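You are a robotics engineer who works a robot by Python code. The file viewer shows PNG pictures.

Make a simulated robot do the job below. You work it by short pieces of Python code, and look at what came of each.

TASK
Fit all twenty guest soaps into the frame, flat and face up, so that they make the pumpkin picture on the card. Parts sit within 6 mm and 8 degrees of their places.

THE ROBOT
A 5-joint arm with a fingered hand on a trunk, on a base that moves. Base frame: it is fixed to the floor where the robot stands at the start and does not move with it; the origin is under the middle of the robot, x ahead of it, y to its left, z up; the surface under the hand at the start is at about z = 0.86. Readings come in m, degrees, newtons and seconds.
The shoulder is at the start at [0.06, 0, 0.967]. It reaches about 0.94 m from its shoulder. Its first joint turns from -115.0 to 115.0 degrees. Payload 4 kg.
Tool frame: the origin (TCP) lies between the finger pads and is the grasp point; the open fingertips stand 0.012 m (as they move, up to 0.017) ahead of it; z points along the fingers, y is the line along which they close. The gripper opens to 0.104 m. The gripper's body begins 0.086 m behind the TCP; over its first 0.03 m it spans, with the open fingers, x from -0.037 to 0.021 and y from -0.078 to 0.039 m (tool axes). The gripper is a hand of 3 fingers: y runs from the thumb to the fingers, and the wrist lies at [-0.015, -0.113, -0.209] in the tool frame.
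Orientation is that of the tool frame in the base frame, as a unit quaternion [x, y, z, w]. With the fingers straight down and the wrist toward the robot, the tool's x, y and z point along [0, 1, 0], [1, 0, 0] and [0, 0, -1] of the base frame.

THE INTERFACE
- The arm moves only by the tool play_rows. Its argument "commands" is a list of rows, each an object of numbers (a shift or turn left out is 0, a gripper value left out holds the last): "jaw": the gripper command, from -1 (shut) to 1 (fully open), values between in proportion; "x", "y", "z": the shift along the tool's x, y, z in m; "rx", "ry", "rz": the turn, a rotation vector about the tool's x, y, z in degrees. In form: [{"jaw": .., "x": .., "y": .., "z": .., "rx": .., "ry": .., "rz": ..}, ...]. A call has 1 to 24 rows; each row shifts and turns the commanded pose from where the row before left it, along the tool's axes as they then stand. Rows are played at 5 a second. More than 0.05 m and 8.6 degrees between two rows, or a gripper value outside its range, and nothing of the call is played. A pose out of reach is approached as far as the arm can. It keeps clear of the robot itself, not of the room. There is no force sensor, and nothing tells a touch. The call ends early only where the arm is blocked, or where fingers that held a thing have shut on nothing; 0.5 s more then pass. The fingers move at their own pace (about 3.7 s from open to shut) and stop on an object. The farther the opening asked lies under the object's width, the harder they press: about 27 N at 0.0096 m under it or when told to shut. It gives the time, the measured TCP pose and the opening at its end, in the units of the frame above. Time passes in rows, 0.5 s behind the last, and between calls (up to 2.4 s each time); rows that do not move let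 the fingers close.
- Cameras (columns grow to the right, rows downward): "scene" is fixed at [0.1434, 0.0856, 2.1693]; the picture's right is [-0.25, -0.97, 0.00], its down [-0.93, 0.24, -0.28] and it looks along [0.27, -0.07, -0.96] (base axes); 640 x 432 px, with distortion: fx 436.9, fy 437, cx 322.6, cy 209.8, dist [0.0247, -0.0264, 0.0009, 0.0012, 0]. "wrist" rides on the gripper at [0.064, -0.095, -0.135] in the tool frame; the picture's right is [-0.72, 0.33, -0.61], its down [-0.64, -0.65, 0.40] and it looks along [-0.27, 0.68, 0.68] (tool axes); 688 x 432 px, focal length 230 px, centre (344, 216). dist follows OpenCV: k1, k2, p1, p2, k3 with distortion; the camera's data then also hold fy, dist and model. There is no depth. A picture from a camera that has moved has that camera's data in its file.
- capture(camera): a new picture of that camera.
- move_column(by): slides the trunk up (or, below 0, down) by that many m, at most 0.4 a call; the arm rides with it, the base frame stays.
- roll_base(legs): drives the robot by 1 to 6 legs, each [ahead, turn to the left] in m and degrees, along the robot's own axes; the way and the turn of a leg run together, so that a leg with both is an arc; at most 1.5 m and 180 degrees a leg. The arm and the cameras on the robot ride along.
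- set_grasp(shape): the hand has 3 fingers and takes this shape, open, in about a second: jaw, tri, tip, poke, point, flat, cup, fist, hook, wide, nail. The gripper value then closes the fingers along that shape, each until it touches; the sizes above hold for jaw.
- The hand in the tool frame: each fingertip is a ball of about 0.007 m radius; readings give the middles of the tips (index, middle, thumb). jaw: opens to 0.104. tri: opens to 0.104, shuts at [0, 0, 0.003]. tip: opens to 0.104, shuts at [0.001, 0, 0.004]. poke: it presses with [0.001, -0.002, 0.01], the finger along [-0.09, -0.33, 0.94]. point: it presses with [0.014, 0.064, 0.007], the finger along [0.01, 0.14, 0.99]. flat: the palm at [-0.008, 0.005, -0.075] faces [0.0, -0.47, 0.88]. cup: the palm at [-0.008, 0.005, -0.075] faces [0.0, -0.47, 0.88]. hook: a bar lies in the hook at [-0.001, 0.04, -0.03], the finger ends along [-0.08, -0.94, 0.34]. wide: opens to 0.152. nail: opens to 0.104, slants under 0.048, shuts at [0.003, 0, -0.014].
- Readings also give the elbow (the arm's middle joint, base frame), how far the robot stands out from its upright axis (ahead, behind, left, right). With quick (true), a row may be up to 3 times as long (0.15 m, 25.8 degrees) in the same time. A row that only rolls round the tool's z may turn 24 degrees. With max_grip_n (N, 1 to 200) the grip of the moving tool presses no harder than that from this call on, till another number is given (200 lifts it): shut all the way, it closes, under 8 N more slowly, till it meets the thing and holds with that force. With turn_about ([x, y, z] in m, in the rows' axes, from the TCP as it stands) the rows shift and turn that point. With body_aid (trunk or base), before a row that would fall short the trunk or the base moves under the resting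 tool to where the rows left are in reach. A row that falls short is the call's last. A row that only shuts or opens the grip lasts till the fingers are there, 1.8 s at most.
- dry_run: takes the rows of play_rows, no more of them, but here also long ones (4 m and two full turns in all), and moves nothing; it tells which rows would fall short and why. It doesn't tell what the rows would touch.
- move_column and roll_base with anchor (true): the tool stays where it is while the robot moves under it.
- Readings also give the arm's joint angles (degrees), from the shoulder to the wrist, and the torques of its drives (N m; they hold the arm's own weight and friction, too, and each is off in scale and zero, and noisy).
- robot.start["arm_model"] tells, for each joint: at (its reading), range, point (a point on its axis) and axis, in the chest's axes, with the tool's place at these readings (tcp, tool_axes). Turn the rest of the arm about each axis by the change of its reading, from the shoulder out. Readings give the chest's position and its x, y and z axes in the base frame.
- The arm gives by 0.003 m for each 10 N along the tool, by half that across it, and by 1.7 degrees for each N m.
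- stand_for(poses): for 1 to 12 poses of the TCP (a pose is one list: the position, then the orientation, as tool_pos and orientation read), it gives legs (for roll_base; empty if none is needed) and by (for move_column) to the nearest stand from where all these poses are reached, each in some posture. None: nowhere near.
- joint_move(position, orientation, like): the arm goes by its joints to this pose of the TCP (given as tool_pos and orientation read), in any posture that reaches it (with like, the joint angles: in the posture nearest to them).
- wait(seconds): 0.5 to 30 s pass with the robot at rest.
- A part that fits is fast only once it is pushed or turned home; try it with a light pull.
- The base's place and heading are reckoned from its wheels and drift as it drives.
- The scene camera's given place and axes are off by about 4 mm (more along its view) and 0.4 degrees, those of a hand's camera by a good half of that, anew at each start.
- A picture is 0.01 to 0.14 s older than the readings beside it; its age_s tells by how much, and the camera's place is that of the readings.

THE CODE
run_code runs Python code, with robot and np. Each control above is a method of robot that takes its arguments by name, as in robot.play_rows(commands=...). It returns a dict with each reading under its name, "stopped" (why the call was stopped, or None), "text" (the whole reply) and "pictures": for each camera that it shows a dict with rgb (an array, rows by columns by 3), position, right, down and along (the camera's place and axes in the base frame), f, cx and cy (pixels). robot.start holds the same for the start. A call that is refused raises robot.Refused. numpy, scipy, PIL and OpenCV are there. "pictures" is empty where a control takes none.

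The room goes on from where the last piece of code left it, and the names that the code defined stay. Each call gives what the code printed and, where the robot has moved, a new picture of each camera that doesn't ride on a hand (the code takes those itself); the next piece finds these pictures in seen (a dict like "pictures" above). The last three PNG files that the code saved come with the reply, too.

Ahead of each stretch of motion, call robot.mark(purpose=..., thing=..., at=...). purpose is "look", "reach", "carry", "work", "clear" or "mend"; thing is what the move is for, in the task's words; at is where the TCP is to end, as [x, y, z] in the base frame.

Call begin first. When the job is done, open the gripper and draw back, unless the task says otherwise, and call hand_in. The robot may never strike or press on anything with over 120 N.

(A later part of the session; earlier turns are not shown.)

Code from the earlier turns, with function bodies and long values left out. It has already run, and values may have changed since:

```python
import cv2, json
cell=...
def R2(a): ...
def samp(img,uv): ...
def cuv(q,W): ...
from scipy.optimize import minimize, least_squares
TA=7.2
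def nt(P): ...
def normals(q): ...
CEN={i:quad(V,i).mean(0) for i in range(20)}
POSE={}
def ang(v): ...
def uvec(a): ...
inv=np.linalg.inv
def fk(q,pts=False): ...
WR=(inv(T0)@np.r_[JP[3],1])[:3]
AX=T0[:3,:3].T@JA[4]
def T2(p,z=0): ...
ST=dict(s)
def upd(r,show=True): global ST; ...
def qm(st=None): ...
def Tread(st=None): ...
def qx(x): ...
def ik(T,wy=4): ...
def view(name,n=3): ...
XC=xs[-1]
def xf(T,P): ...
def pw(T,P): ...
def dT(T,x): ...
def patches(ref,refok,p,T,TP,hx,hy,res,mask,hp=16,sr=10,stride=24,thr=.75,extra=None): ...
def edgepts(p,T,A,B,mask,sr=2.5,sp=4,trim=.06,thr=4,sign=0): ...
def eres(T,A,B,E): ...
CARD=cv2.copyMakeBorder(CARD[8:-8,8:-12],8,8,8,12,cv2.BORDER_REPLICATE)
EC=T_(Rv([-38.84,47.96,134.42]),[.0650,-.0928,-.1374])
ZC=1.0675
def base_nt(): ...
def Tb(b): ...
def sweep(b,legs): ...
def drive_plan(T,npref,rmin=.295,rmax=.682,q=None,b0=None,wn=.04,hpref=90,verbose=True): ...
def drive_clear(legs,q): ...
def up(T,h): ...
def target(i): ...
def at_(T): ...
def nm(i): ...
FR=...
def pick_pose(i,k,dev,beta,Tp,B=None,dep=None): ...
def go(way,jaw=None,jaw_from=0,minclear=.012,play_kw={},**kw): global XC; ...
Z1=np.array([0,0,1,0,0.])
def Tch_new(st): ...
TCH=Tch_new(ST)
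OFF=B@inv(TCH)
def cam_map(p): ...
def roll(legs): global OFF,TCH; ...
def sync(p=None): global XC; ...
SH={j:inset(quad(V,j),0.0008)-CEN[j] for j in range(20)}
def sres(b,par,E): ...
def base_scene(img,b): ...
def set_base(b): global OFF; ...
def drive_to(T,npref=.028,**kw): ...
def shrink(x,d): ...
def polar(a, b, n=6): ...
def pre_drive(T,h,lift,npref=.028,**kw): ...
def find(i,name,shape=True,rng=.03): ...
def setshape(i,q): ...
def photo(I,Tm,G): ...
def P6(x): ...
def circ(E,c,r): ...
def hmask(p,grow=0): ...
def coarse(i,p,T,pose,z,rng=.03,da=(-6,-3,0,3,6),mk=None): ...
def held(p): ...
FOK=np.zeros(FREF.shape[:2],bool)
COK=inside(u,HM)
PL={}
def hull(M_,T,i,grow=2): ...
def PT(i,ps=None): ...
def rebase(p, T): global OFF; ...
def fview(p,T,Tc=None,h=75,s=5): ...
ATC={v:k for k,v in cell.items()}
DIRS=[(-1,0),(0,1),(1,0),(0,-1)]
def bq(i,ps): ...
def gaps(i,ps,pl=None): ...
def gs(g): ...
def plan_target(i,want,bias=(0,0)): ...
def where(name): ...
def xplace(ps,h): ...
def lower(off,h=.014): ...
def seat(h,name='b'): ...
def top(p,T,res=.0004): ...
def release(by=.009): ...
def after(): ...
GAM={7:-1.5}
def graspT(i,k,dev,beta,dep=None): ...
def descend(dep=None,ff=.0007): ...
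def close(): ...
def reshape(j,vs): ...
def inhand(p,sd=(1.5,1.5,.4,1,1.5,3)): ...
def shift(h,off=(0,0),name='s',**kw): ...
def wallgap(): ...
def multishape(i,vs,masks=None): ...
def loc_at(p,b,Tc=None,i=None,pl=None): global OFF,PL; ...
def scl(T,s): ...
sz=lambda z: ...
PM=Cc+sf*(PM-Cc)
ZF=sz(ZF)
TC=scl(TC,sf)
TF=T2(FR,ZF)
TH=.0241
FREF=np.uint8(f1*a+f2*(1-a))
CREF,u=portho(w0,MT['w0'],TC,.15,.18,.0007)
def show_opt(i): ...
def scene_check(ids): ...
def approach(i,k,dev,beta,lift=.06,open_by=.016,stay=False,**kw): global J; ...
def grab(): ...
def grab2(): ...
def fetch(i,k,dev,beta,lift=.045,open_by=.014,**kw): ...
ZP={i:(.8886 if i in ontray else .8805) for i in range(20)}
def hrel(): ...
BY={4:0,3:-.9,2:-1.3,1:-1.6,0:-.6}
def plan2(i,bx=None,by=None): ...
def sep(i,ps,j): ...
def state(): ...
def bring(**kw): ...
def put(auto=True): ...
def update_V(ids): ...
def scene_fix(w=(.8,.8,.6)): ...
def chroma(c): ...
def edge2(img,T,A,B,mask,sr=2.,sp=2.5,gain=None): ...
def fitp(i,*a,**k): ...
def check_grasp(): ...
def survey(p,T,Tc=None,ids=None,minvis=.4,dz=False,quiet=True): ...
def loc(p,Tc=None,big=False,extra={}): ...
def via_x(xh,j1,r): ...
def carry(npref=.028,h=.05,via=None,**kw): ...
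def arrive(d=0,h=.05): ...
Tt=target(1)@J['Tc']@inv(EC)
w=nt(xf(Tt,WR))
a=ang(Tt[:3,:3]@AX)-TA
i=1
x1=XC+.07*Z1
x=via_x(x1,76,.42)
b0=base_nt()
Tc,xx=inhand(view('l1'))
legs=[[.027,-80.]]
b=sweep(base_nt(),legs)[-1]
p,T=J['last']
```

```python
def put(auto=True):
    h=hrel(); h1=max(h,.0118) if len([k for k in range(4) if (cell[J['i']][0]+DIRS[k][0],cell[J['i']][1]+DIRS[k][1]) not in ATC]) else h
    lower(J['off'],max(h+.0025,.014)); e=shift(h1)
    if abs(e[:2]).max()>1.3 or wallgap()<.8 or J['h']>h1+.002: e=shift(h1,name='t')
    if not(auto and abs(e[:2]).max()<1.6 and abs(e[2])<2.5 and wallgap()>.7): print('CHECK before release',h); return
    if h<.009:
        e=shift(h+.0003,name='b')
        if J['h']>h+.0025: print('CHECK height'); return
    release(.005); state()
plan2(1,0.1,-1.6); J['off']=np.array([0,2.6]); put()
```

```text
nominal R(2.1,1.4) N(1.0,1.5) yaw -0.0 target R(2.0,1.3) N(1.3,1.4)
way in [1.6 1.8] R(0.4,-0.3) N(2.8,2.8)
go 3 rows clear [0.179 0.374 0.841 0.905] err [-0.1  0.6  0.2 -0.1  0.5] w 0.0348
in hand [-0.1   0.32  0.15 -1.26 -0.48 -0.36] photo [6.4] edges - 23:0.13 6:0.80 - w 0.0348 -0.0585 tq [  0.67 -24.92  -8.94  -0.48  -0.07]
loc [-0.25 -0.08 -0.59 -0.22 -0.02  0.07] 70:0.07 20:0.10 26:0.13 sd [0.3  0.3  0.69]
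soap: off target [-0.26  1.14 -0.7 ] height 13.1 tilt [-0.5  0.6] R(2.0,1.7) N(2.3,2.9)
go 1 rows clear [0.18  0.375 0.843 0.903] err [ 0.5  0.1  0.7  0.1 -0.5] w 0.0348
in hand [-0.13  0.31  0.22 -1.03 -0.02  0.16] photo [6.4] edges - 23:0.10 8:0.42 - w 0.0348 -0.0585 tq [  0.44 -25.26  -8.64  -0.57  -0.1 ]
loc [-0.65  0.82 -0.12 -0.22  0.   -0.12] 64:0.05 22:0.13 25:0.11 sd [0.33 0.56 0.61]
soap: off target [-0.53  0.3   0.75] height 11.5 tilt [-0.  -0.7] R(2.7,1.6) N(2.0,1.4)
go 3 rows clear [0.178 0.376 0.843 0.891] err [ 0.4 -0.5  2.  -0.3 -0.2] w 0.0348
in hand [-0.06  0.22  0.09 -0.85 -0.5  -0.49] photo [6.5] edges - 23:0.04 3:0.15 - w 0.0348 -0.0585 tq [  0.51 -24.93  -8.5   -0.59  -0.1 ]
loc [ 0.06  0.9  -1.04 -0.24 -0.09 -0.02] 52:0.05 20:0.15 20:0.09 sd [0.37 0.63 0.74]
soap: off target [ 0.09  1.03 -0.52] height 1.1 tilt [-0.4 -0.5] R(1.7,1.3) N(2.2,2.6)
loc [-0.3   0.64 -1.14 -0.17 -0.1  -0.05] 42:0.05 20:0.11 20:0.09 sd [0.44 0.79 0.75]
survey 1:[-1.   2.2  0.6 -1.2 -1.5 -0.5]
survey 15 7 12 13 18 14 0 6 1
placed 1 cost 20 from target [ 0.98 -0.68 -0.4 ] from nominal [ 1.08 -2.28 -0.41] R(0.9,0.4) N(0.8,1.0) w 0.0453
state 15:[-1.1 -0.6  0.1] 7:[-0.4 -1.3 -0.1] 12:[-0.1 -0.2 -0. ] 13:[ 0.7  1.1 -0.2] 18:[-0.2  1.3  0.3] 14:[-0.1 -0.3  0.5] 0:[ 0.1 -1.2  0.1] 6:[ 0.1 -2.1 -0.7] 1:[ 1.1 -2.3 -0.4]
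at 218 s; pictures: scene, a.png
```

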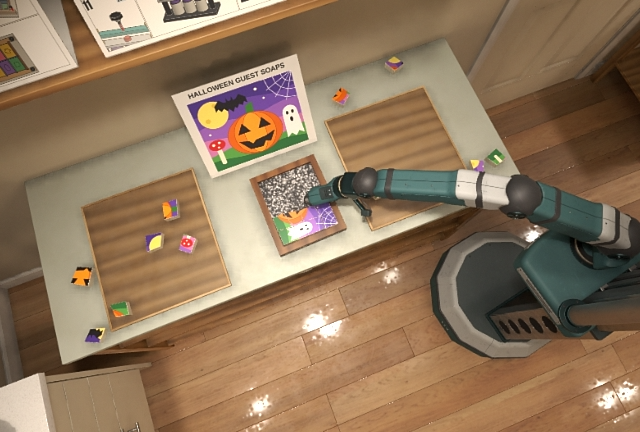

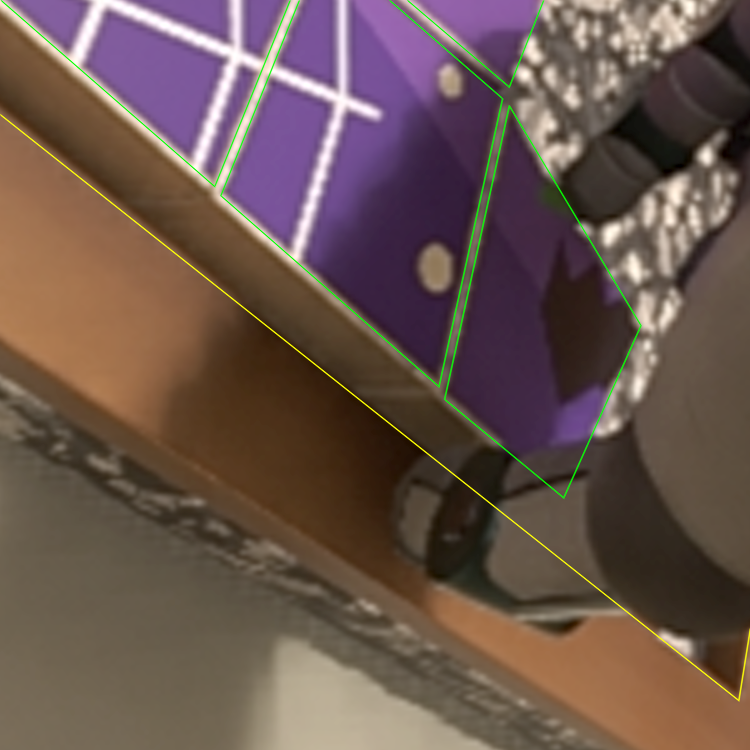

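```python
def topref():
    X,Y=np.meshgrid(.1-.0005*np.arange(401),.122-.0005*np.arange(int(2*.122/.0005)+1),indexing='ij'); P=np.stack([X,Y],-1); ref=np.zeros(X.shape+(3,),np.float32); ok=np.zeros(X.shape,bool)
    for j,ps in PL.items():
        q=(P-ps[:2])@R2(ps[2]); n=normals(SH[j]); d=(q@n.T-(SH[j]*n).sum(1)).max(-1); m=d<.001
        ref[m]=samp(CARD,cuv(q+CEN[j],.22))[m]; ok|=d<-.001
    return np.uint8(ref),ok
def loc(p,Tc=None,big=False,extra={}):
    T0_=cam_map(p); T=T0_.copy(); m0=hmask(p,4)
    if Tc is not None: hull(m0,Tc,J['i'])
    x=np.zeros(6); keep=PL.pop(J['i'],None); TREF,TOK=topref()
    if keep is not None: PL[J['i']]=keep
    for it,sr in enumerate(([30] if big else [])+[12,6,5]):
        m1=m0.copy()
        for j,ps in {**PL,**extra}.items(): hull(m1,inv(PT(j,ps))@T,j,3)
        m2=m1.copy()
        for k in range(4): cv2.fillPoly(m2,[np.int32(np.clip(pw(T,PM[[k,(k+1)%4,4+(k+1)%4,4+k]]),-3000,3000))],1)
        X1,U1=patches(FREF,FOK,p,T,TF,.1,.122,.0005,m2,hp=12,sr=sr,stride=14,thr=.7); X2,U2=patches(CREF,COK,p,T,TC,.15,.18,.0007,m1,sr=sr,stride=28,thr=.8)
        X3,U3=patches(TREF,TOK,p,T,T2(FR,ZF+TH),.1,.122,.0005,m0,hp=11,sr=sr,stride=10,thr=.85)
        ed=[(PM[b+k],PM[b+(k+1)%4],b) for b in (0,4) for k in range(4)]
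        ed=[(A,B,edgepts(p,T,A,B,m1,sr=1.5 if sr<10 else 4,sp=6)) for A,B,b in ed if b==4 or ((A+B)[:2]/2-FR[:2])@(T[:2,3]-A[:2])<0] if sr<20 else []
        def f(x,parts=False):
            Tn=dT(T0_,x); o=[(pw(Tn,X1)-U1).ravel(),(pw(Tn,X2)-U2).ravel(),(pw(Tn,X3)-U3).ravel()*.35]+[eres(Tn,A,B,E) for A,B,E in ed]
            return o if parts else np.r_[np.concatenate(o)/(.3 if sr<10 else 1.5),(x-[0,0,-.3,0,0,0])/[30,30,.7,.2,.2,2]]
        r=least_squares(f,x,loss='soft_l1' if it==0 else 'cauchy'); x=r.x; T=dT(T0_,x)
    o=f(x,True); e=np.concatenate(o[3:])
    print('loc',x.round(2),' '.join('%d:%.2f'%(len(e),np.median(abs(e))) if len(e) else '-' for e in o[:3]+[e]),'sd',np.sqrt(np.diag(inv(r.jac.T@r.jac+1e-6*np.eye(6))))[:3].round(2))
    return T
p=J['last'][0]; T=loc(p); rebase(p,T); J['last']=(p,T); update_V(list(PL))
ok=fetch(2,3,0,0); print(ok)
```

```text
loc [-0.19  0.36 -1.25 -0.16 -0.12 -0.  ] 56:0.06 20:0.15 150:0.04 20:0.09 sd [0.13 0.2  0.3 ]
inset 0.93
legs [[0.0, 82.396], [1.079, 0.0]] end [ 0.012  0.343 92.   ] a -4.2 r 0.552
drawn in by 0.0
go 47 rows clear [0.081 0.034 0.844 0.893] err [-7.5  1.9 -4.4  0.2 -0.4] w 0.0678
legs [[0.0, 82.396], [1.079, 0.0]] end [ 0.012  0.343 92.   ] a -4.2 r 0.552
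rolled [[0.0, 82.396]] odo [ 0.0001  0.0001 78.4319] base [ 0.0498 -0.7353 90.7807] t 232.7
scene base [ 0.0489 -0.7372 90.425 ] diff [-0.0009 -0.0018 -0.3557] sd 0.24 153
legs [[1.078, 0.0]] end [ 0.038  0.341 90.567] a -4.2 r 0.524
STOPPED stopped in leg 1: the robot was blocked (the scanner: something stands in the base's way); the commanded pose is now the measured one
rolled [[1.078, 0.0]] odo [ 0.021   0.0002 -0.0344] base [ 0.0487 -0.7158 90.5317] t 235.3
t: 235.3
tool_pos: [0.7375, -0.689, 0.9516]
orientation: [0.736, 0.677, -0.003, 0.001]
gripper_width: 0.0678
shape: tip
fingertips: [[-0.0006, 0.0404, 0.004], [-0.0086, -0.0041, -0.0467], [0.0, -0.0411, 0.0029]]
joint angles: [96.9, 36.2, 0.0, 85.7, 0.0, 21.2, -0.4]
joint torques: [0.47, -19.73, -1.61, -8.23, -0.32, -0.37, -0.08]
elbow: [0.3036, -0.6637, 1.3186]
trunk travel left (down, up): [-0.58, 0.41]
robot x, y, heading: [0.0729, -0.7045, 91.6]
stands out: [0.286, 0.286, 0.326, 0.719]
chest position: [0.0774, -0.7047, 1.0657]
chest axes: [[-0.031, 0.9995, 0.0], [-0.9995, -0.031, 0.0001], [0.0001, 0.0, 1.0]]
stopped in leg 1: the robot was blocked (the scanner: something stands in the base's way); the commanded pose is now the measured one
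Traceback (most recent call last):
  File "code49", line 33, in fetch
    sync(J['last'][0]); approach(i,k,dev,beta,lift=lift,open_by=open_by,**kw); return grab()
                        ~~~~~~~~^^^^^^^^^^^^^^^^^^^^^^^^^^^^^^^^^^^^^^^^^^^^^
  File "code49", line 18, in approach
    go(way,jaw=w+open_by,jaw_from=2); drive_to(Tg,**kw); sync()
                                      ~~~~~~~~^^^^^^^^^
  File "code26", line 17, in drive_to
    roll(legs); scene_fix()
    ~~~~^^^^^^
  File "code23", line 18, in roll
    if r.get('stopped'): print(r['text']); raise RuntimeError('stopped')
                                           ^^^^^^^^^^^^^^^^^^^^^^^^^^^^^
RuntimeError: stopped
at 235 s; pictures: scene
```

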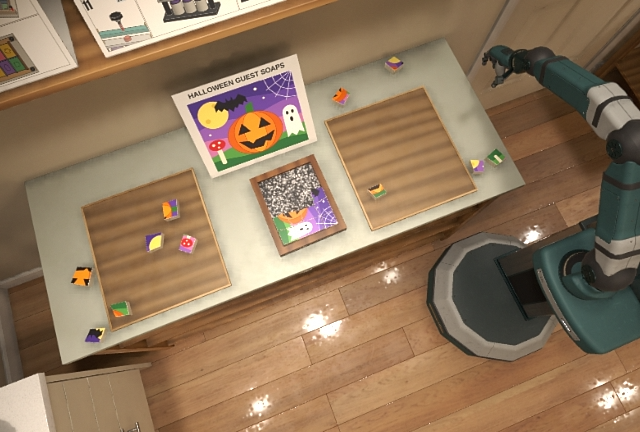

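```python
G,w=graspT(2,3,0,0); Tg=T2(POSE[2],ZP[2])@G
robot.mark(purpose='mend',thing='base, away from the table corner, on the way to '+nm(2),at=at_(Tg))
legs=[[0,13.],[.2,-13.]]; print(drive_clear(legs,qm())); roll(legs); scene_fix()
def base_ok(n,t,m=0): return t<=0.48 and n<=.0415
robot.mark(purpose='reach',thing=nm(2),at=at_(Tg))
drive_to(Tg,.024); sync()
x,b,w=pick_pose(2,3,0,0,T2(POSE[2],ZP[2])); print('lean',b,'offset',x-XC)
if np.linalg.norm((x-XC)[:2])>.022: go([x+.055*Z1])
J['f']=find(2,'h2'); ok=grab(); print(ok)
```

```text
[0.3557 0.1654 1.2227]
rolled [[0.0, 13.0], [0.2, -13.0]] odo [ 0.2008  0.0227 -0.3382] base [ 0.0233 -0.5152 90.1816] t 238.2
scene base [ 0.0251 -0.515  90.0871] diff [ 0.0018  0.0001 -0.0945] sd 0.25 145
legs [[0.857, 0.0]] end [ 0.023  0.342 90.125] a -4.2 r 0.539
rolled [[0.857, 0.0]] odo [0.85   0.001  0.9403] base [ 0.0219  0.3349 91.0981] t 242.6
scene base [ 0.0178  0.3377 91.2198] diff [-0.0041  0.0028  0.1217] sd 0.24 114
lean 0.30786138065552393 offset [ 0.023   0.0046 -0.0609 -0.1138  0.9541]
go 2 rows clear [0.12  0.195 0.368 0.932] err [-0.1  0.2 -0.  -0.  -0.3] w 0.0678
find 2 cost 19.3 vis 0.95 [-0.001 -0.001  0.   ] [ 0.5015  0.0306  0.406  -0.502 ] photo [7.3] edges 11:-0.00 12:0.02 19:0.02 16:-0.01 sd [0.33 0.24 0.24 0.65] [ 0.4  0.6 -0.4 -0.1  0.5  0.8  0.5 -1.5]
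lean -0.6 w 0.0526 [-0.0012  0.0006 -0.0544 -0.002  -1.1591] [95. 40. 90. 13. -1.]
go 4 rows clear [0.132 0.201 0.368 0.876] err [ 0.7 -1.2  0.8 -0.2  0.3] w 0.0678
torques [  0.56 -18.99  -8.2   -0.28  -0.01] [  0.54 -20.1   -7.33  -0.48  -0.05]
at grasp cost 16.4 [ 0.    -0.001  0.   ] [-0.31  1.   -0.37  0.87] photo [10.3] edges - 10:-0.05 21:-0.05 11:-0.03 
 tool off (along, across, up) mm [ 1.5  0.8 -0.9] rot [0.2 0.2 0.2]
shape 2 [ 0.1  0.1 -0.2  0.  -0.  -0.2  0.2 -0. ] photo [7.3, 10.2] edges 11:0.05 13:0.02 19:0.03 16:-0.04 - 10:-0.02 21:-0.02 10:0.03 [ 0.1 -0.  -0.2  0.1 -0.1 -0.  -0.1  0. ]
held cost 18.3 [0. 0. 0.] [-0.32  0.38  0.03  0.11 -0.04  0.12] photo [9.7] edges - 5:-0.07 21:-0.00 4:-0.08 sd [0.09 0.14 0.18 0.21 0.25 0.19] 
 tip depth [5.3 4.1] from faces [4.6 3.9] width 0.0467 0.0526
True
at 246 s; pictures: scene, a.png
```

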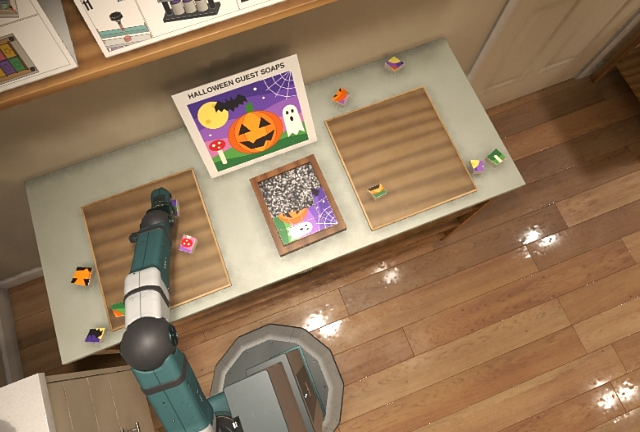

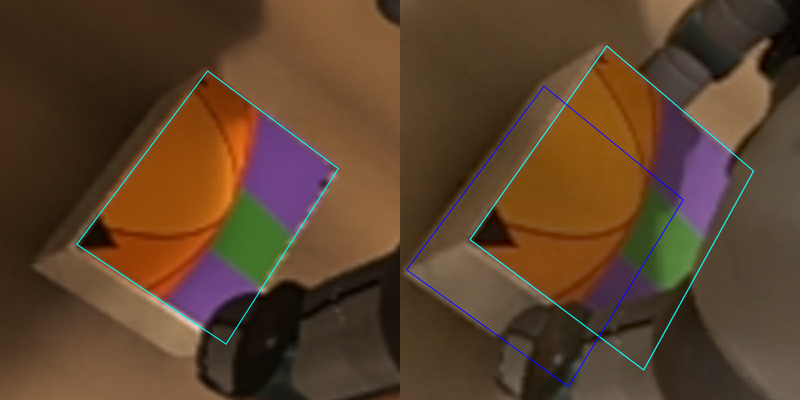

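```python
def level(): 
    e=ik(inv(OFF@TCH)@target(J['i'])@J['Tcn']@inv(EC))[1]; return np.linalg.norm(e)<2.6
BY[2]=-1.7
bring(npref=.025)
if level(): put()
```

```text
legs [[-0.436, 0.0]] end [ 0.028 -0.099 91.171] a -0.1 r 0.411
drawn in by 0.0
go 6 rows clear [0.132 0.201 0.333 0.876] err [0.1 1.2 1.2 0.2 0.2] w 0.0469
in hand [ 0.05 -0.3  -0.02  0.22  0.02 -0.  ] photo [9.7] edges - 5:-0.13 21:0.02 3:0.04 w 0.0469 -0.0585 tq [  0.6  -13.33  -7.76  -0.34  -0.06]
legs [[-0.436, 0.0]] end [ 0.028 -0.099 91.171] a -0.1 r 0.411
rolled [[-0.436, 0.0]] odo [-0.4368  0.0024 -0.4014] base [ 0.0251 -0.0996 90.7556] t 251.0
scene base [ 0.0253 -0.0998 90.8173] diff [ 0.0002 -0.0002  0.0617] sd 0.30 67
in hand [ 0.08 -0.33 -0.08  0.06  0.01  0.05] photo [12.0] edges - 5:-0.09 21:-0.01 4:0.15 w 0.0469 -0.0585 tq [  1.57 -14.12  -7.45  -0.48  -0.1 ]
loc [-0.11  1.61 -0.7  -0.1   0.12  0.31] 404:0.03 112:0.06 128:0.12 160:0.04 sd [0.06 0.11 0.06]
base [ 0.0257 -0.1007 91.0982]
tilt left [-0.   -0.19  0.01] [ 91.  22. 119.   2.  -0.]
survey 15 7 12 13 18 14 0 6
state 15:[-1.  -0.6  0.1] 7:[-0.2 -1.3 -0. ] 12:[ 0.  -0.3  0.5] 13:[0.5 0.7 0.1] 18:[-0.1  1.5 -0.2] 14:[ 0.2 -0.3  0.5] 0:[ 0.1 -1.4  0.2] 6:[ 0.3 -1.9 -0.7] 1:[ 1.1 -2.3 -0.4]
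nominal R(0.9,1.0) N(1.2,1.6) yaw 0.6 target R(1.5,1.1) N(0.9,1.3)
way in [-1.1  2.8] R(3.1,2.8) N(3.6,4.1)
go 3 rows clear [0.146 0.323 0.763 0.906] err [-0.6 -0.2  1.  -0.3  0.1] w 0.0469
in hand [ 0.04 -0.19 -0.11  0.42  0.21  0.1 ] photo [11.8] edges - 5:-0.07 21:-0.04 4:0.72 w 0.0469 -0.0585 tq [  0.47 -15.    -6.97  -0.37  -0.09]
loc [ 0.69 -0.6  -0.81 -0.09  0.15 -0.06] 380:0.03 98:0.05 92:0.06 160:0.05 sd [0.04 0.11 0.06]
soap: off target [ 0.37  3.47 -0.15] height 17.2 tilt [-0.  -0.6] R(1.7,1.5) N(4.3,4.9)
go 1 rows clear [0.146 0.323 0.764 0.904] err [-0.2  0.9  0.3  0.1  0. ] w 0.0469
in hand [ 0.06 -0.14 -0.13  0.34  0.14  0.05] photo [11.5] edges - 5:-0.04 21:-0.02 2:0.57 w 0.0469 -0.0585 tq [  0.21 -15.24  -6.97  -0.52  -0.05]
loc [ 0.99  0.16 -0.92 -0.11  0.12  0.02] 382:0.04 98:0.05 88:0.06 160:0.05 sd [0.04 0.11 0.06]
soap: off target [ 0.53 -0.16 -0.08] height 14.6 tilt [-0.2  0.2] R(0.9,0.6) N(0.7,1.2)
loc [-0.08  0.26 -0.88 -0.11  0.14  0.01] 380:0.04 98:0.05 90:0.06 161:0.05 sd [0.04 0.11 0.06]
survey 2:[ 1.   1.2  0.5 -1.4  0.7  1.8]
survey 15 7 12 13 18 14 0 6 2
placed 2 cost 15 from target [ 0.94  0.15 -0.04] from nominal [ 1.74 -1.55  0.6 ] R(0.5,0.3) N(1.1,1.6) w 0.0585
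state 15:[-0.9 -0.6  0.1] 7:[-0.1 -1.3 -0. ] 12:[ 0.1 -0.3  0.8] 13:[0.5 0.8 0.5] 18:[-0.1  1.5 -0.2] 14:[ 0.2 -0.3  0.3] 0:[ 0.2 -1.5  0.1] 6:[ 0.3 -1.9 -0.7] 1:[ 1.1 -2.3 -0.4] 2:[ 1.7 -1.6  0.6]
at 255 s; pictures: scene, b.png, a.png
```

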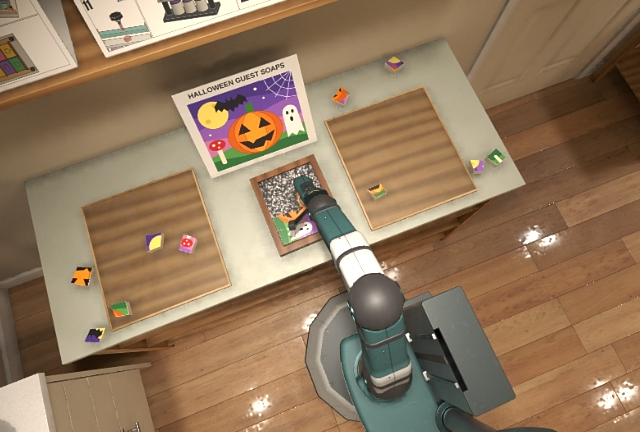

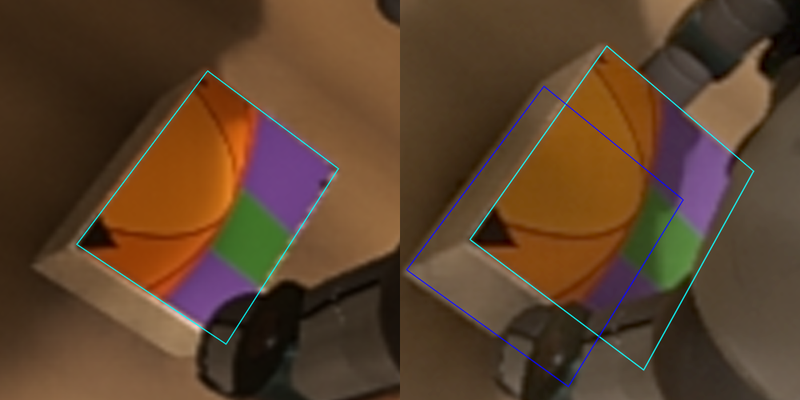

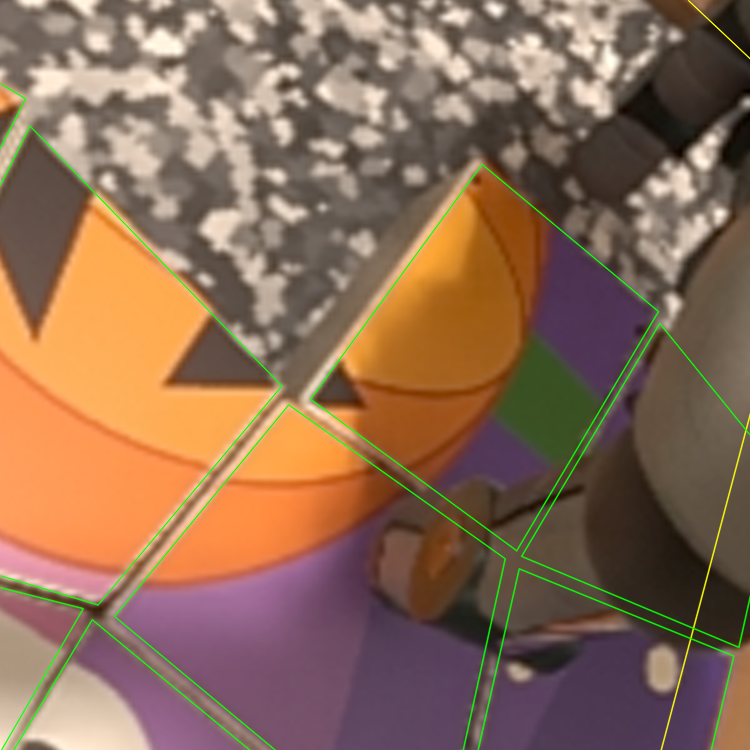

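```python
update_V(list(PL)); scene_check([j for j in range(20) if j not in PL]); GAM[5]=.6; show_opt(5)
ok=fetch(5,1,0,-12,open_by=.012,npref=.03); print(ok)
```

```text
inset 0.95
scene change {3: 2, 4: 2, 5: 1, 8: 2, 9: 2, 10: 1, 11: 1, 16: 0, 17: 2, 19: 2}
5 (2, 2) c4.5 k1 dev0 b-12 w0.050 wedge8 | n0.04 t0.07 h90 a45 r0.65 - | n0.04 t0.16 h85 a-21 r0.67 F
5 (2, 2) c12.7 k3 dev-5 b-26 w0.050 wedge8 | n0.03 t0.41 h15 a25 r0.67 F | n0.03 t0.40 h65 a-41 r0.52 -
legs [[0.166, -2.0]] end [ 0.026  0.065 89.074] a 44.6 r 0.655
drawn in by 0.0
go 17 rows clear [0.094 0.249 0.309 0.904] err [-0.2  2.  -0.9  0.2  0. ] w 0.0615
legs [[0.166, -2.0]] end [ 0.026  0.065 89.074] a 44.6 r 0.655
rolled [[0.166, -2.0]] odo [ 0.165  -0.0041 -1.9084] base [ 0.0273  0.0635 89.0992] t 260.6
scene base [ 0.0259  0.0651 88.9912] diff [-0.0014  0.0016 -0.1079] sd 0.35 69
lean -11.993134023933422 offset [ 0.0004 -0.0011 -0.0626 -0.267  -0.0882]
find 5 cost 19.2 vis 1.00 [-0.002 -0.003  0.   ] [-0.5385 -0.3074 -1.3626  0.159 ] photo [7.6] edges 20:0.03 17:-0.02 12:0.02 22:0.02 sd [0.32 0.1  0.14 0.46] [-0.9 -0.1 -0.6  0.6  0.8  0.4  0.6 -0.7]
lean -11.1 w 0.0488 [-0.0027  0.0017 -0.0624 -0.0405  1.3369] [ 45.  60.  54.  28. -18.]
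go 4 rows clear [0.43  0.331 0.188 0.868] err [ 0.2 -0.1  1.4 -0.1 -0.2] w 0.0615
torques [  0.64 -23.98  -8.77  -0.34  -0.07] [  0.39 -24.66  -8.66  -0.3   -0.06]
at grasp cost 16.0 [0.001 0.    0.   ] [-0.62 -0.3  -0.2   0.42] photo [7.0] edges 21:-0.01 11:0.10 - 11:-0.08 
 tool off (along, across, up) mm [0.4 0.5 0.8] rot [-0.   0.2  0.4]
shape 5 [0.2 0.1 0.3 0.  0.2 0.1 0.3 0.1] photo [7.6, 7.0] edges 20:0.02 17:-0.06 12:-0.01 22:0.03 21:-0.00 11:0.07 - 11:-0.04 [-0.1  0.1 -0.   0.1  0.1  0.2  0.1 -0. ]
held cost 17.0 [0.001 0.002 0.   ] [-0.2  -0.09 -0.04  0.16 -0.1   0.05] photo [6.6] edges 21:-0.01 9:0.13 - 6:0.00 sd [0.14 0.14 0.18 0.17 0.17 0.17] 
 tip depth [4.2 1.8] from faces [5.3 4.9] width 0.0431 0.0488
True
at 264 s; pictures: scene, a.png
```

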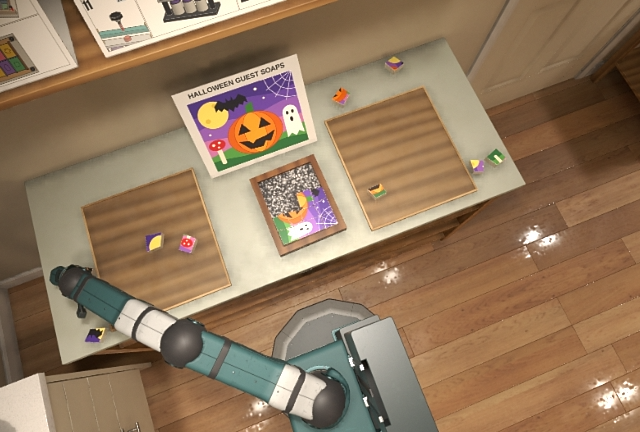

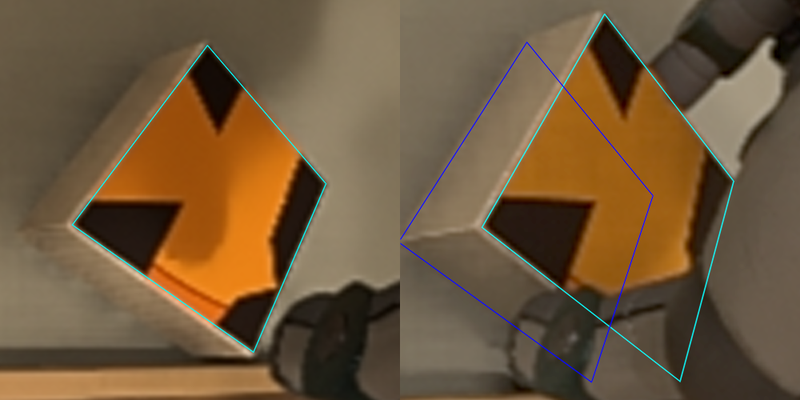

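```python
bring(npref=.03)
```

```text
legs [[0.086, -4.0]] end [ 0.031  0.15  85.034] a -19.8 r 0.661
drawn in by 0.0
go 36 rows clear [0.088 0.163 0.188 0.87 ] err [-0.9  3.6  1.4  0.  -0. ] w 0.044
in hand [-0.42 -0.16  0.21 -0.04  0.    0.93] photo [12.2] edges 21:-0.02 10:-0.05 - 6:-0.08 w 0.044 -0.0581 tq [  0.03 -23.69  -7.47   1.03  -0.06]
legs [[0.09, -4.0]] end [ 0.031  0.155 85.034] a -20.2 r 0.663
rolled [[0.09, -4.0]] odo [ 0.0872 -0.0037 -3.9964] base [ 0.0315  0.1519 84.8981] t 273.6
scene base [ 0.0306  0.1542 84.6313] diff [-0.0009  0.0023 -0.2668] sd 0.35 67
in hand [-0.52 -0.02 -0.03  0.05 -0.02  0.76] photo [13.2] edges 21:0.01 9:0.12 - 5:-0.07 w 0.044 -0.0581 tq [  0.64 -23.1   -7.63   1.01  -0.03]
loc [-1.07  1.48 -0.22  0.02 -0.14  0.17] 510:0.09 - 138:0.05 143:0.14 sd [0.23 0.15 0.12]
base [ 0.0295  0.1535 84.9113]
tilt left [0.09 0.33 0.02] [105.  62.  47. 109. 162.]
survey 15 7 12:[ 0.  -0.1 -0.9] 0 6 1 2
state 15:[-0.9 -0.8  0. ] 7:[-0.1 -1.5 -0. ] 12:[ 0.2 -0.5 -0.1] 13:[0.5 0.8 0.5] 18:[-0.1  1.5 -0.2] 14:[ 0.2 -0.3  0.3] 0:[-0.1 -1.7  0.7] 6:[ 0.3 -2.1 -0.6] 1:[ 1.4 -2.  -0.6] 2:[ 1.3 -1.7  1. ]
nominal R(2.0,1.9) N(1.8,2.0) yaw 0.1 target R(1.9,2.6) N(0.5,1.0)
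way in [-0.6  2.5] R(2.7,3.4) N(2.8,3.3)
at 274 s; pictures: scene, b.png, a.png
```

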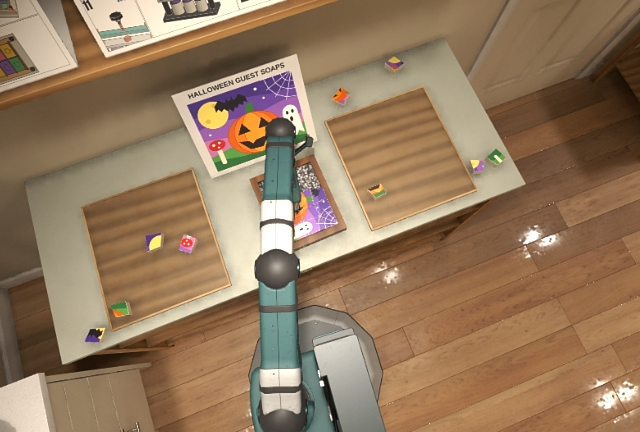

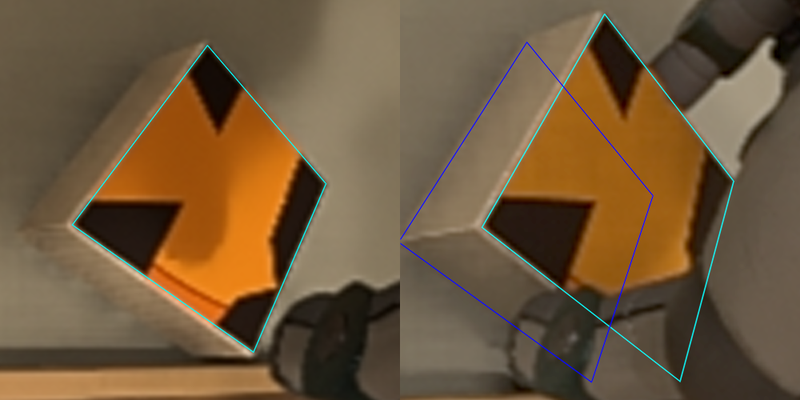

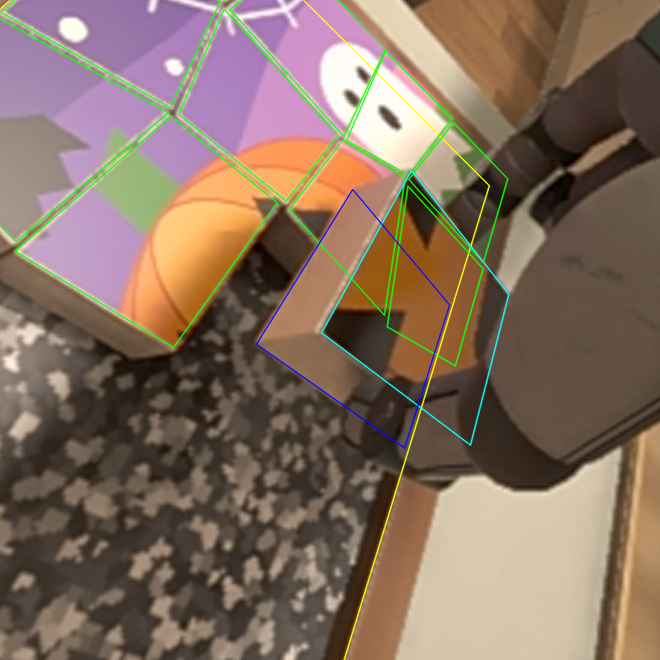

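```python
plan2(5,1.3,-1.7); put(); update_V(list(PL)); show_opt(19)
```

```text
nominal R(2.0,1.9) N(1.8,2.0) yaw 0.1 target R(1.7,2.4) N(0.5,1.0)
way in [-0.8  2.5] R(2.7,3.4) N(2.8,3.3)
go 3 rows clear [0.146 0.225 0.552 0.906] err [-1.  -0.4 -0.5  0.  -0.1] w 0.044
in hand [-0.5   0.07 -0.02  0.   -0.2   0.63] photo [13.6] edges 21:0.02 5:-0.00 - 5:-0.07 w 0.044 -0.0581 tq [  0.37 -24.44  -7.56   1.05  -0.08]
loc [-0.04  0.61 -0.92 -0.03 -0.22  0.1 ] 414:0.12 - 138:0.03 140:0.13 sd [0.17 0.1  0.1 ]
soap: off target [0.06 3.05 0.02] height 13.9 tilt [-0.3  0. ] R(1.9,2.6) N(3.5,4.0)
go 1 rows clear [0.145 0.225 0.552 0.905] err [ 0.2 -0.3  0.9 -0.2  0.1] w 0.044
in hand [-0.51  0.09 -0.04  0.06 -0.01  0.6 ] photo [13.6] edges 20:0.03 5:0.07 - 5:-0.08 w 0.044 -0.0581 tq [  0.47 -23.19  -7.5    1.07  -0.07]
loc [-0.6   0.05 -0.39 -0.04 -0.17 -0.02] 418:0.13 - 138:0.03 129:0.11 sd [0.17 0.1  0.1 ]
soap: off target [-0.21  0.07 -0.04] height 14.2 tilt [-0.1 -0.1] R(1.9,2.6) N(0.5,1.0)
loc [-0.11  0.14 -0.29 -0.06 -0.23 -0.  ] 400:0.13 - 136:0.03 128:0.13 sd [0.17 0.1  0.1 ]
survey 5:[ 0.2 -0.4 -0.1 -0.8 -0.1 -0.4]
survey 15 7 12 14:[-0.4 -0.4 -1.3] 0 6 1 2 5:[ 0.8  0.1 -0.2]
placed 5 cost 29 from target [ 0.58  0.15 -0.22] from nominal [ 1.88 -1.55 -0.13] R(1.1,1.9) N(1.1,1.2) w 0.0533
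state 15:[-0.9 -0.8  0.1] 7:[-0.1 -1.6 -0. ] 12:[ 0.1 -0.4 -0.4] 13:[0.5 0.8 0.5] 18:[-0.1  1.5 -0.2] 14:[-0.  -0.5 -0.3] 0:[-0.1 -1.7  0.7] 6:[ 0.3 -2.3 -0.7] 1:[ 1.4 -2.1 -0.6] 2:[ 1.4 -1.7  0.9] 5:[ 1.9 -1.5 -0.1]
inset 1.00
19 (3, 2) c7.8 k1 dev0 b12 w0.041 wedge9 | n0.04 t0.38 h45 a-60 r0.66 - | n0.04 t-0.22 h75 a27 r0.67 F
19 (3, 2) c12.5 k2 dev-5 b-26 w0.037 wedge2 | n0.04 t-0.04 h75 a-31 r0.65 F | n0.03 t-0.63 h35 a56 r0.67 -
at 276 s; pictures: scene, a.png
```

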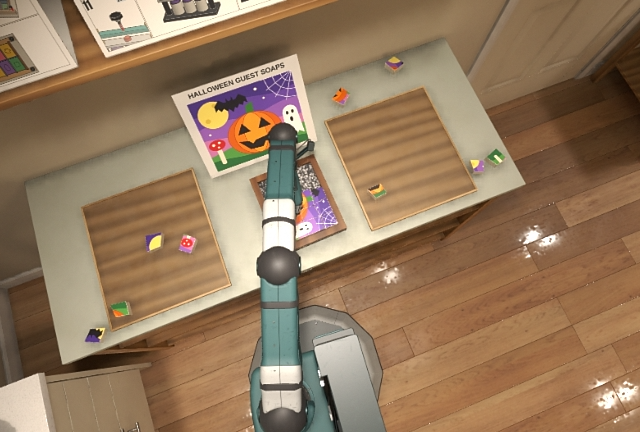

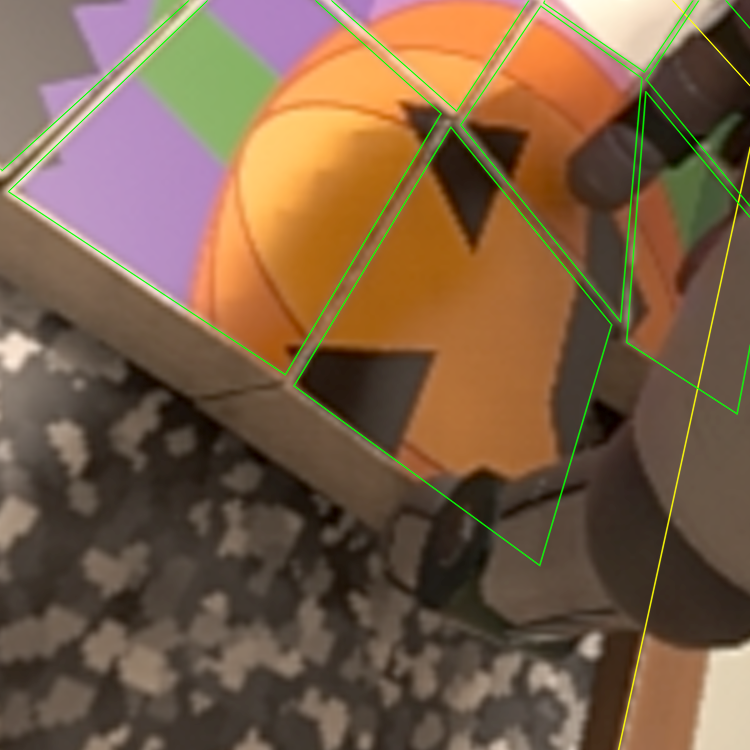

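```python
DEP=.0038
ok=fetch(19,1,0,11,npref=.033); print(ok)
if ok:
    Tt=target(19)@J['Tc']@inv(EC); legs,b=drive_plan(Tt,.033,wn=.015,rmax=.675); print(qx(ik(inv(Tb(b))@up(Tt,.05))[0]))
```

```text
legs [[0.249, 6.0], [0.0, -50.988]] end [ 0.039  0.402 40.   ] a -60.8 r 0.676
Traceback (most recent call last):
  File "code80", line 3, in <module>
    ok=fetch(19,1,0,11,npref=.033); print(ok)
  File "code49", line 33, in fetch
    sync(J['last'][0]); approach(i,k,dev,beta,lift=lift,open_by=open_by,**kw); return grab()
                        ~~~~~~~~^^^^^^^^^^^^^^^^^^^^^^^^^^^^^^^^^^^^^^^^^^^^^
  File "code49", line 16, in approach
    way,d=pre_drive(Tg,.065,lift,**kw)
          ~~~~~~~~~^^^^^^^^^^^^^^^^^^^
  File "code26", line 36, in pre_drive
    raise RuntimeError('no way %s'%(why,))
RuntimeError: no way limit [105.2  58.3  44.1 115.9 161.6]
at 276 s; pictures: none, as the robot has not moved
```

```python
robot.mark(purpose='clear',thing=nm(5),at=[float(v) for v in np.array(ST['tool_pos'])+[0,0,.06]])
r=upd(robot.move_column(by=.06)); ZC+=.06; b=base_nt(); TCH=Tch_new(ST); set_base(b); print(ST['chest position'],Tread()[2,3]-fk(qm())[2,3],ZC); sync()
approach(19,1,0,11,lift=.003,open_by=.014,npref=.03); ok=grab(); print(ok)
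if ok:
    Tt=target(19)@J['Tc']@inv(EC); legs,b=drive_plan(Tt,.033,wn=.015,rmax=.675); print(qx(ik(inv(Tb(b))@up(Tt,.05))[0]))
```

```text
[0.0415, 0.1602, 1.1264] 1.1263514040596574 1.1275
legs [[0.249, 6.0], [0.0, -50.988]] end [ 0.039  0.402 40.   ] a -60.8 r 0.676
drawn in by 0.14
go 24 rows clear [0.058 0.209 0.552 0.941] err [-0.8 -0.2  0.8 -0.1 -0.1] w 0.0541
legs [[0.249, 6.0], [0.0, -50.988]] end [ 0.039  0.402 40.   ] a -60.8 r 0.676
rolled [[0.249, 6.0], [0.0, -50.988]] odo [  0.2515   0.0149 -44.2756] base [ 0.0365  0.405  39.1626] t 287.2
scene base [ 0.0396  0.4056 39.4839] diff [0.0032 0.0006 0.3212] sd 0.35 61
lean 10.87487103408806 offset [-0.0148 -0.141  -0.0663  0.1265 -0.2919]
go 5 rows clear [0.258 0.402 0.322 0.931] err [ 0.8  0.6 -1.1  0.2 -0.1] w 0.0541
find 19 cost 25.3 vis 0.80 [0.    0.004 3.   ] [ 0.4368 -0.4028 -1.3696 -0.946 ] photo [11.6] edges 18:0.00 12:0.04 2:0.04 7:0.10 sd [0.08 0.37 0.41 0.7 ] [ 0.1 -0.2 -0.4 -0.1  0.3  1.1  0.3 -0.9]
lean 10.0 w 0.0403 [ 0.0023  0.0014 -0.0546 -0.0383 -1.2173] [100.  72.  40.  30.  16.]
go 4 rows clear [0.246 0.401 0.322 0.875] err [-1.2  0.3  1.  -0.1  0.1] w 0.0541
torques [  0.56 -25.7   -8.61  -0.47  -0.04] [  0.69 -26.05  -8.23  -0.51  -0.06]
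at grasp cost 25.7 [ 0.    -0.001  0.   ] [ 0.03  0.26 -0.42  0.09] photo [15.4] edges 19:-0.08 9:-0.08 - 10:-0.00 
 tool off (along, across, up) mm [-0.5 -0.9 -0.8] rot [ 0.  -0.1  0.3]
shape 19 [-0.1 -0.3 -0.5  0.4 -0.1 -0.1 -0.2  0.3] photo [11.5, 15.3] edges 17:0.02 12:0.01 2:-0.01 7:0.02 19:-0.02 8:-0.08 - 10:-0.01 [ 0.3  0.4 -0.  -0.3 -0.1  0.2  0.1 -0.4]
held cost 28.3 [0. 0. 4.] [ 0.25  1.24 -0.03  0.02  0.   -3.88] photo [15.9] edges 19:-0.02 5:-0.03 - 2:0.00 sd [0.05 0.16 0.19 0.25 0.29 0.22] 
 tip depth [5.1 3.5] from faces [5.3 6.2] width 0.037 0.0403
True
legs [[0.0, 50.645], [-0.603, 0.0]] end [ 0.039 -0.197 90.   ] a 24.6 r 0.671
[  65.3784   65.1243   43.6228  109.4382 -163.5086]
at 292 s; pictures: scene, a.png
```

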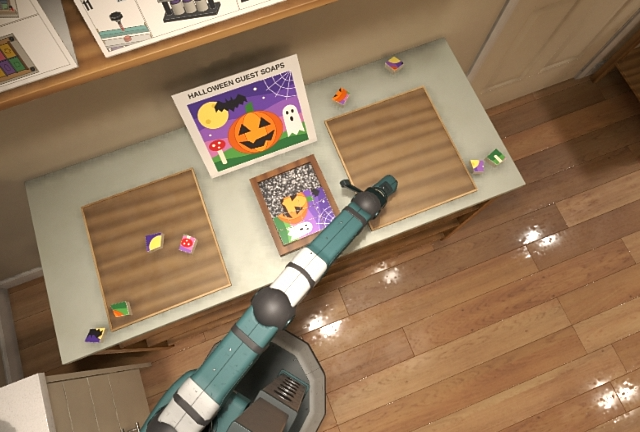

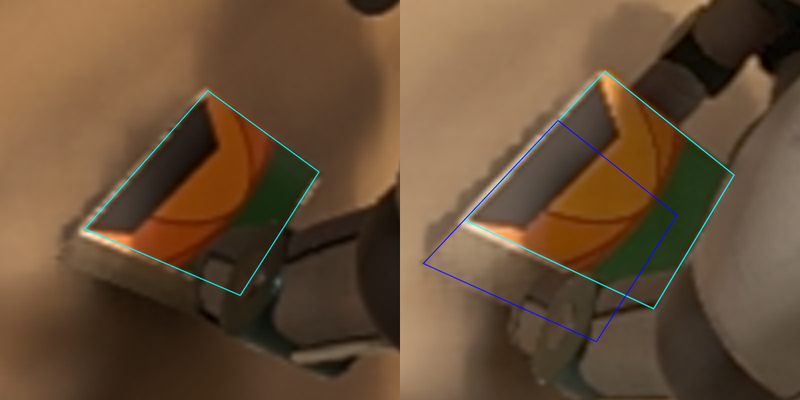

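```python
b=base_nt(); ZC=1.1268; TCH[2,3]=ZC; set_base(b)
bring(npref=.033)
if level(): plan2(19,.5,-1.0); put()
```

```text
legs [[0.0, 50.645], [-0.603, 0.0]] end [ 0.039 -0.197 90.   ] a 24.6 r 0.671
drawn in by 0.0
go 33 rows clear [0.134 0.196 0.322 0.875] err [ 0.9 -0.6  0.   0.   0.3] w 0.0358
in hand [-0.32 -0.11 -0.2  -0.08  0.02  0.79] photo [9.6] edges 19:0.18 5:-0.45 - 3:-0.08 w 0.0358 -0.0576 tq [  0.87 -23.47  -7.81   1.12  -0.02]
legs [[0.0, 50.645], [-0.599, 0.0]] end [ 0.039 -0.193 90.   ] a 24.3 r 0.670
rolled [[0.0, 50.645]] odo [ 0.0003 -0.0011 48.7132] base [ 0.04    0.4048 89.7736] t 302.0
scene base [ 0.0405  0.4059 89.4448] diff [ 0.0005  0.0011 -0.3288] sd 0.25 107
legs [[-0.6, 0.0]] end [ 0.036 -0.195 89.576] a 24.3 r 0.673
rolled [[-0.6, 0.0]] odo [-0.606  -0.0071 -0.1948] base [ 0.0433 -0.2004 89.3747] t 305.5
scene base [ 0.0329 -0.2029 89.511 ] diff [-0.0104 -0.0026  0.1363] sd 0.28 76
in hand [-0.16  0.23 -0.16 -0.11 -0.04 -0.04] photo [11.0] edges 18:0.10 3:-0.27 - 3:-0.12 w 0.0358 -0.0576 tq [  0.53 -23.55  -7.69   1.17  -0.02]
loc [-2.23  0.42  0.2   0.11 -0.13  0.2 ] 478:0.09 - 172:0.05 176:0.11 sd [0.2  0.19 0.09]
base [ 0.034  -0.2037 89.6599]
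tilt left [-0.12  0.24  0.01] [  65.   71.   40.  107. -163.]
survey 15 7 12 14 0 6 1 2 5
state 15:[-0.8 -0.8 -0. ] 7:[-0.1 -1.4  0. ] 12:[-0.  -0.4  0. ] 13:[0.5 0.8 0.5] 18:[-0.1  1.5 -0.2] 14:[ 0.  -0.9 -0.5] 0:[ 0.1 -1.6  1. ] 6:[ 0.4 -2.1 -0.5] 1:[ 1.5 -2.2 -0.2] 2:[ 1.7 -1.7  0.8] 5:[ 2.1 -1.5 -0.2]
nominal R(1.3,1.6) N(0.9,2.1) L(2.8,2.1) yaw 1.3 target R(3.2,3.4) N(-2.3,-1.2) L(3.1,2.4)
way in [-0.4  5. ] R(3.7,3.9) N(2.7,3.8) L(2.7,2.0)
nominal R(1.3,1.6) N(0.9,2.1) L(2.8,2.1) yaw 1.3 target R(3.0,3.2) N(-1.6,-0.5) L(3.3,2.6)
way in [-0.3  4.3] R(3.5,3.6) N(2.7,3.8) L(2.9,2.3)
go 3 rows clear [0.144 0.233 0.693 0.906] err [-0.  -0.4  0.8  0.1  0.1] w 0.0358
in hand [-0.17  0.12 -0.34 -0.43 -0.12 -0.1 ] photo [10.6] edges 19:0.06 1:-0.29 - 3:-0.12 w 0.0358 -0.0576 tq [  0.31 -24.65  -7.24   1.05  -0.05]
loc [-0.24 -1.01 -0.64  0.19 -0.11  0.01] 460:0.10 - 178:0.03 192:0.19 sd [0.14 0.13 0.08]
soap: off target [ 0.35  4.32 -0.19] height 16.7 tilt [0.8 0.7] R(2.7,3.0) N(2.6,3.8) L(3.6,3.0)
go 2 rows clear [0.144 0.232 0.691 0.904] err [-0.3  0.4  0.2 -0.3  0. ] w 0.0358
in hand [ 0.16 -0.08 -0.32 -0.22 -0.73 -0.34] photo [11.0] edges 19:0.07 1:-0.06 - 3:-0.02 w 0.0358 -0.0576 tq [  0.22 -24.13  -7.24   1.05  -0.06]
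loc [-0.46 -0.48 -0.64  0.11 -0.08 -0.05] 464:0.11 - 176:0.03 180:0.11 sd [0.13 0.12 0.08]
soap: off target [ 0.89 -0.78 -0.36] height 13.6 tilt [ 0.3 -0.1] R(2.0,2.4) N(-2.6,-1.2) L(4.0,3.6)
loc [-0.12 -0.28 -0.5   0.12 -0.09  0.  ] 460:0.11 - 176:0.03 179:0.11 sd [0.13 0.12 0.08]
survey 19:[ 0.2 -0.2 -2.3 -2.7 -1.8 -2.3]
survey 15 7 12 18:[ 0.5 -1.5  0.2] 14 0 6 1 2 5 19:[ 0.5  1.2 -2.2]
placed 19 cost 20 from target [-0.65  0.44  0.45] from nominal [-0.15 -0.56  1.73] R(4.0,3.8) N(0.5,1.5) L(2.8,1.9) w 0.0444
state 15:[-0.8 -0.6  0.2] 7:[-0.1 -1.3 -0. ] 12:[ 0.1 -0.3  0.2] 13:[0.5 0.8 0.5] 18:[ 0.4 -0.   0. ] 14:[ 0.1 -0.8 -0.3] 0:[ 0.1 -1.6  1. ] 6:[ 0.4 -2.  -0.5] 1:[ 1.4 -2.2 -0.2] 2:[ 1.7 -1.7  0.7] 5:[ 2.2 -1.5 -0.3] 19:[-0.2 -0.6  1.7]
at 309 s; pictures: scene, b.png, a.png
```

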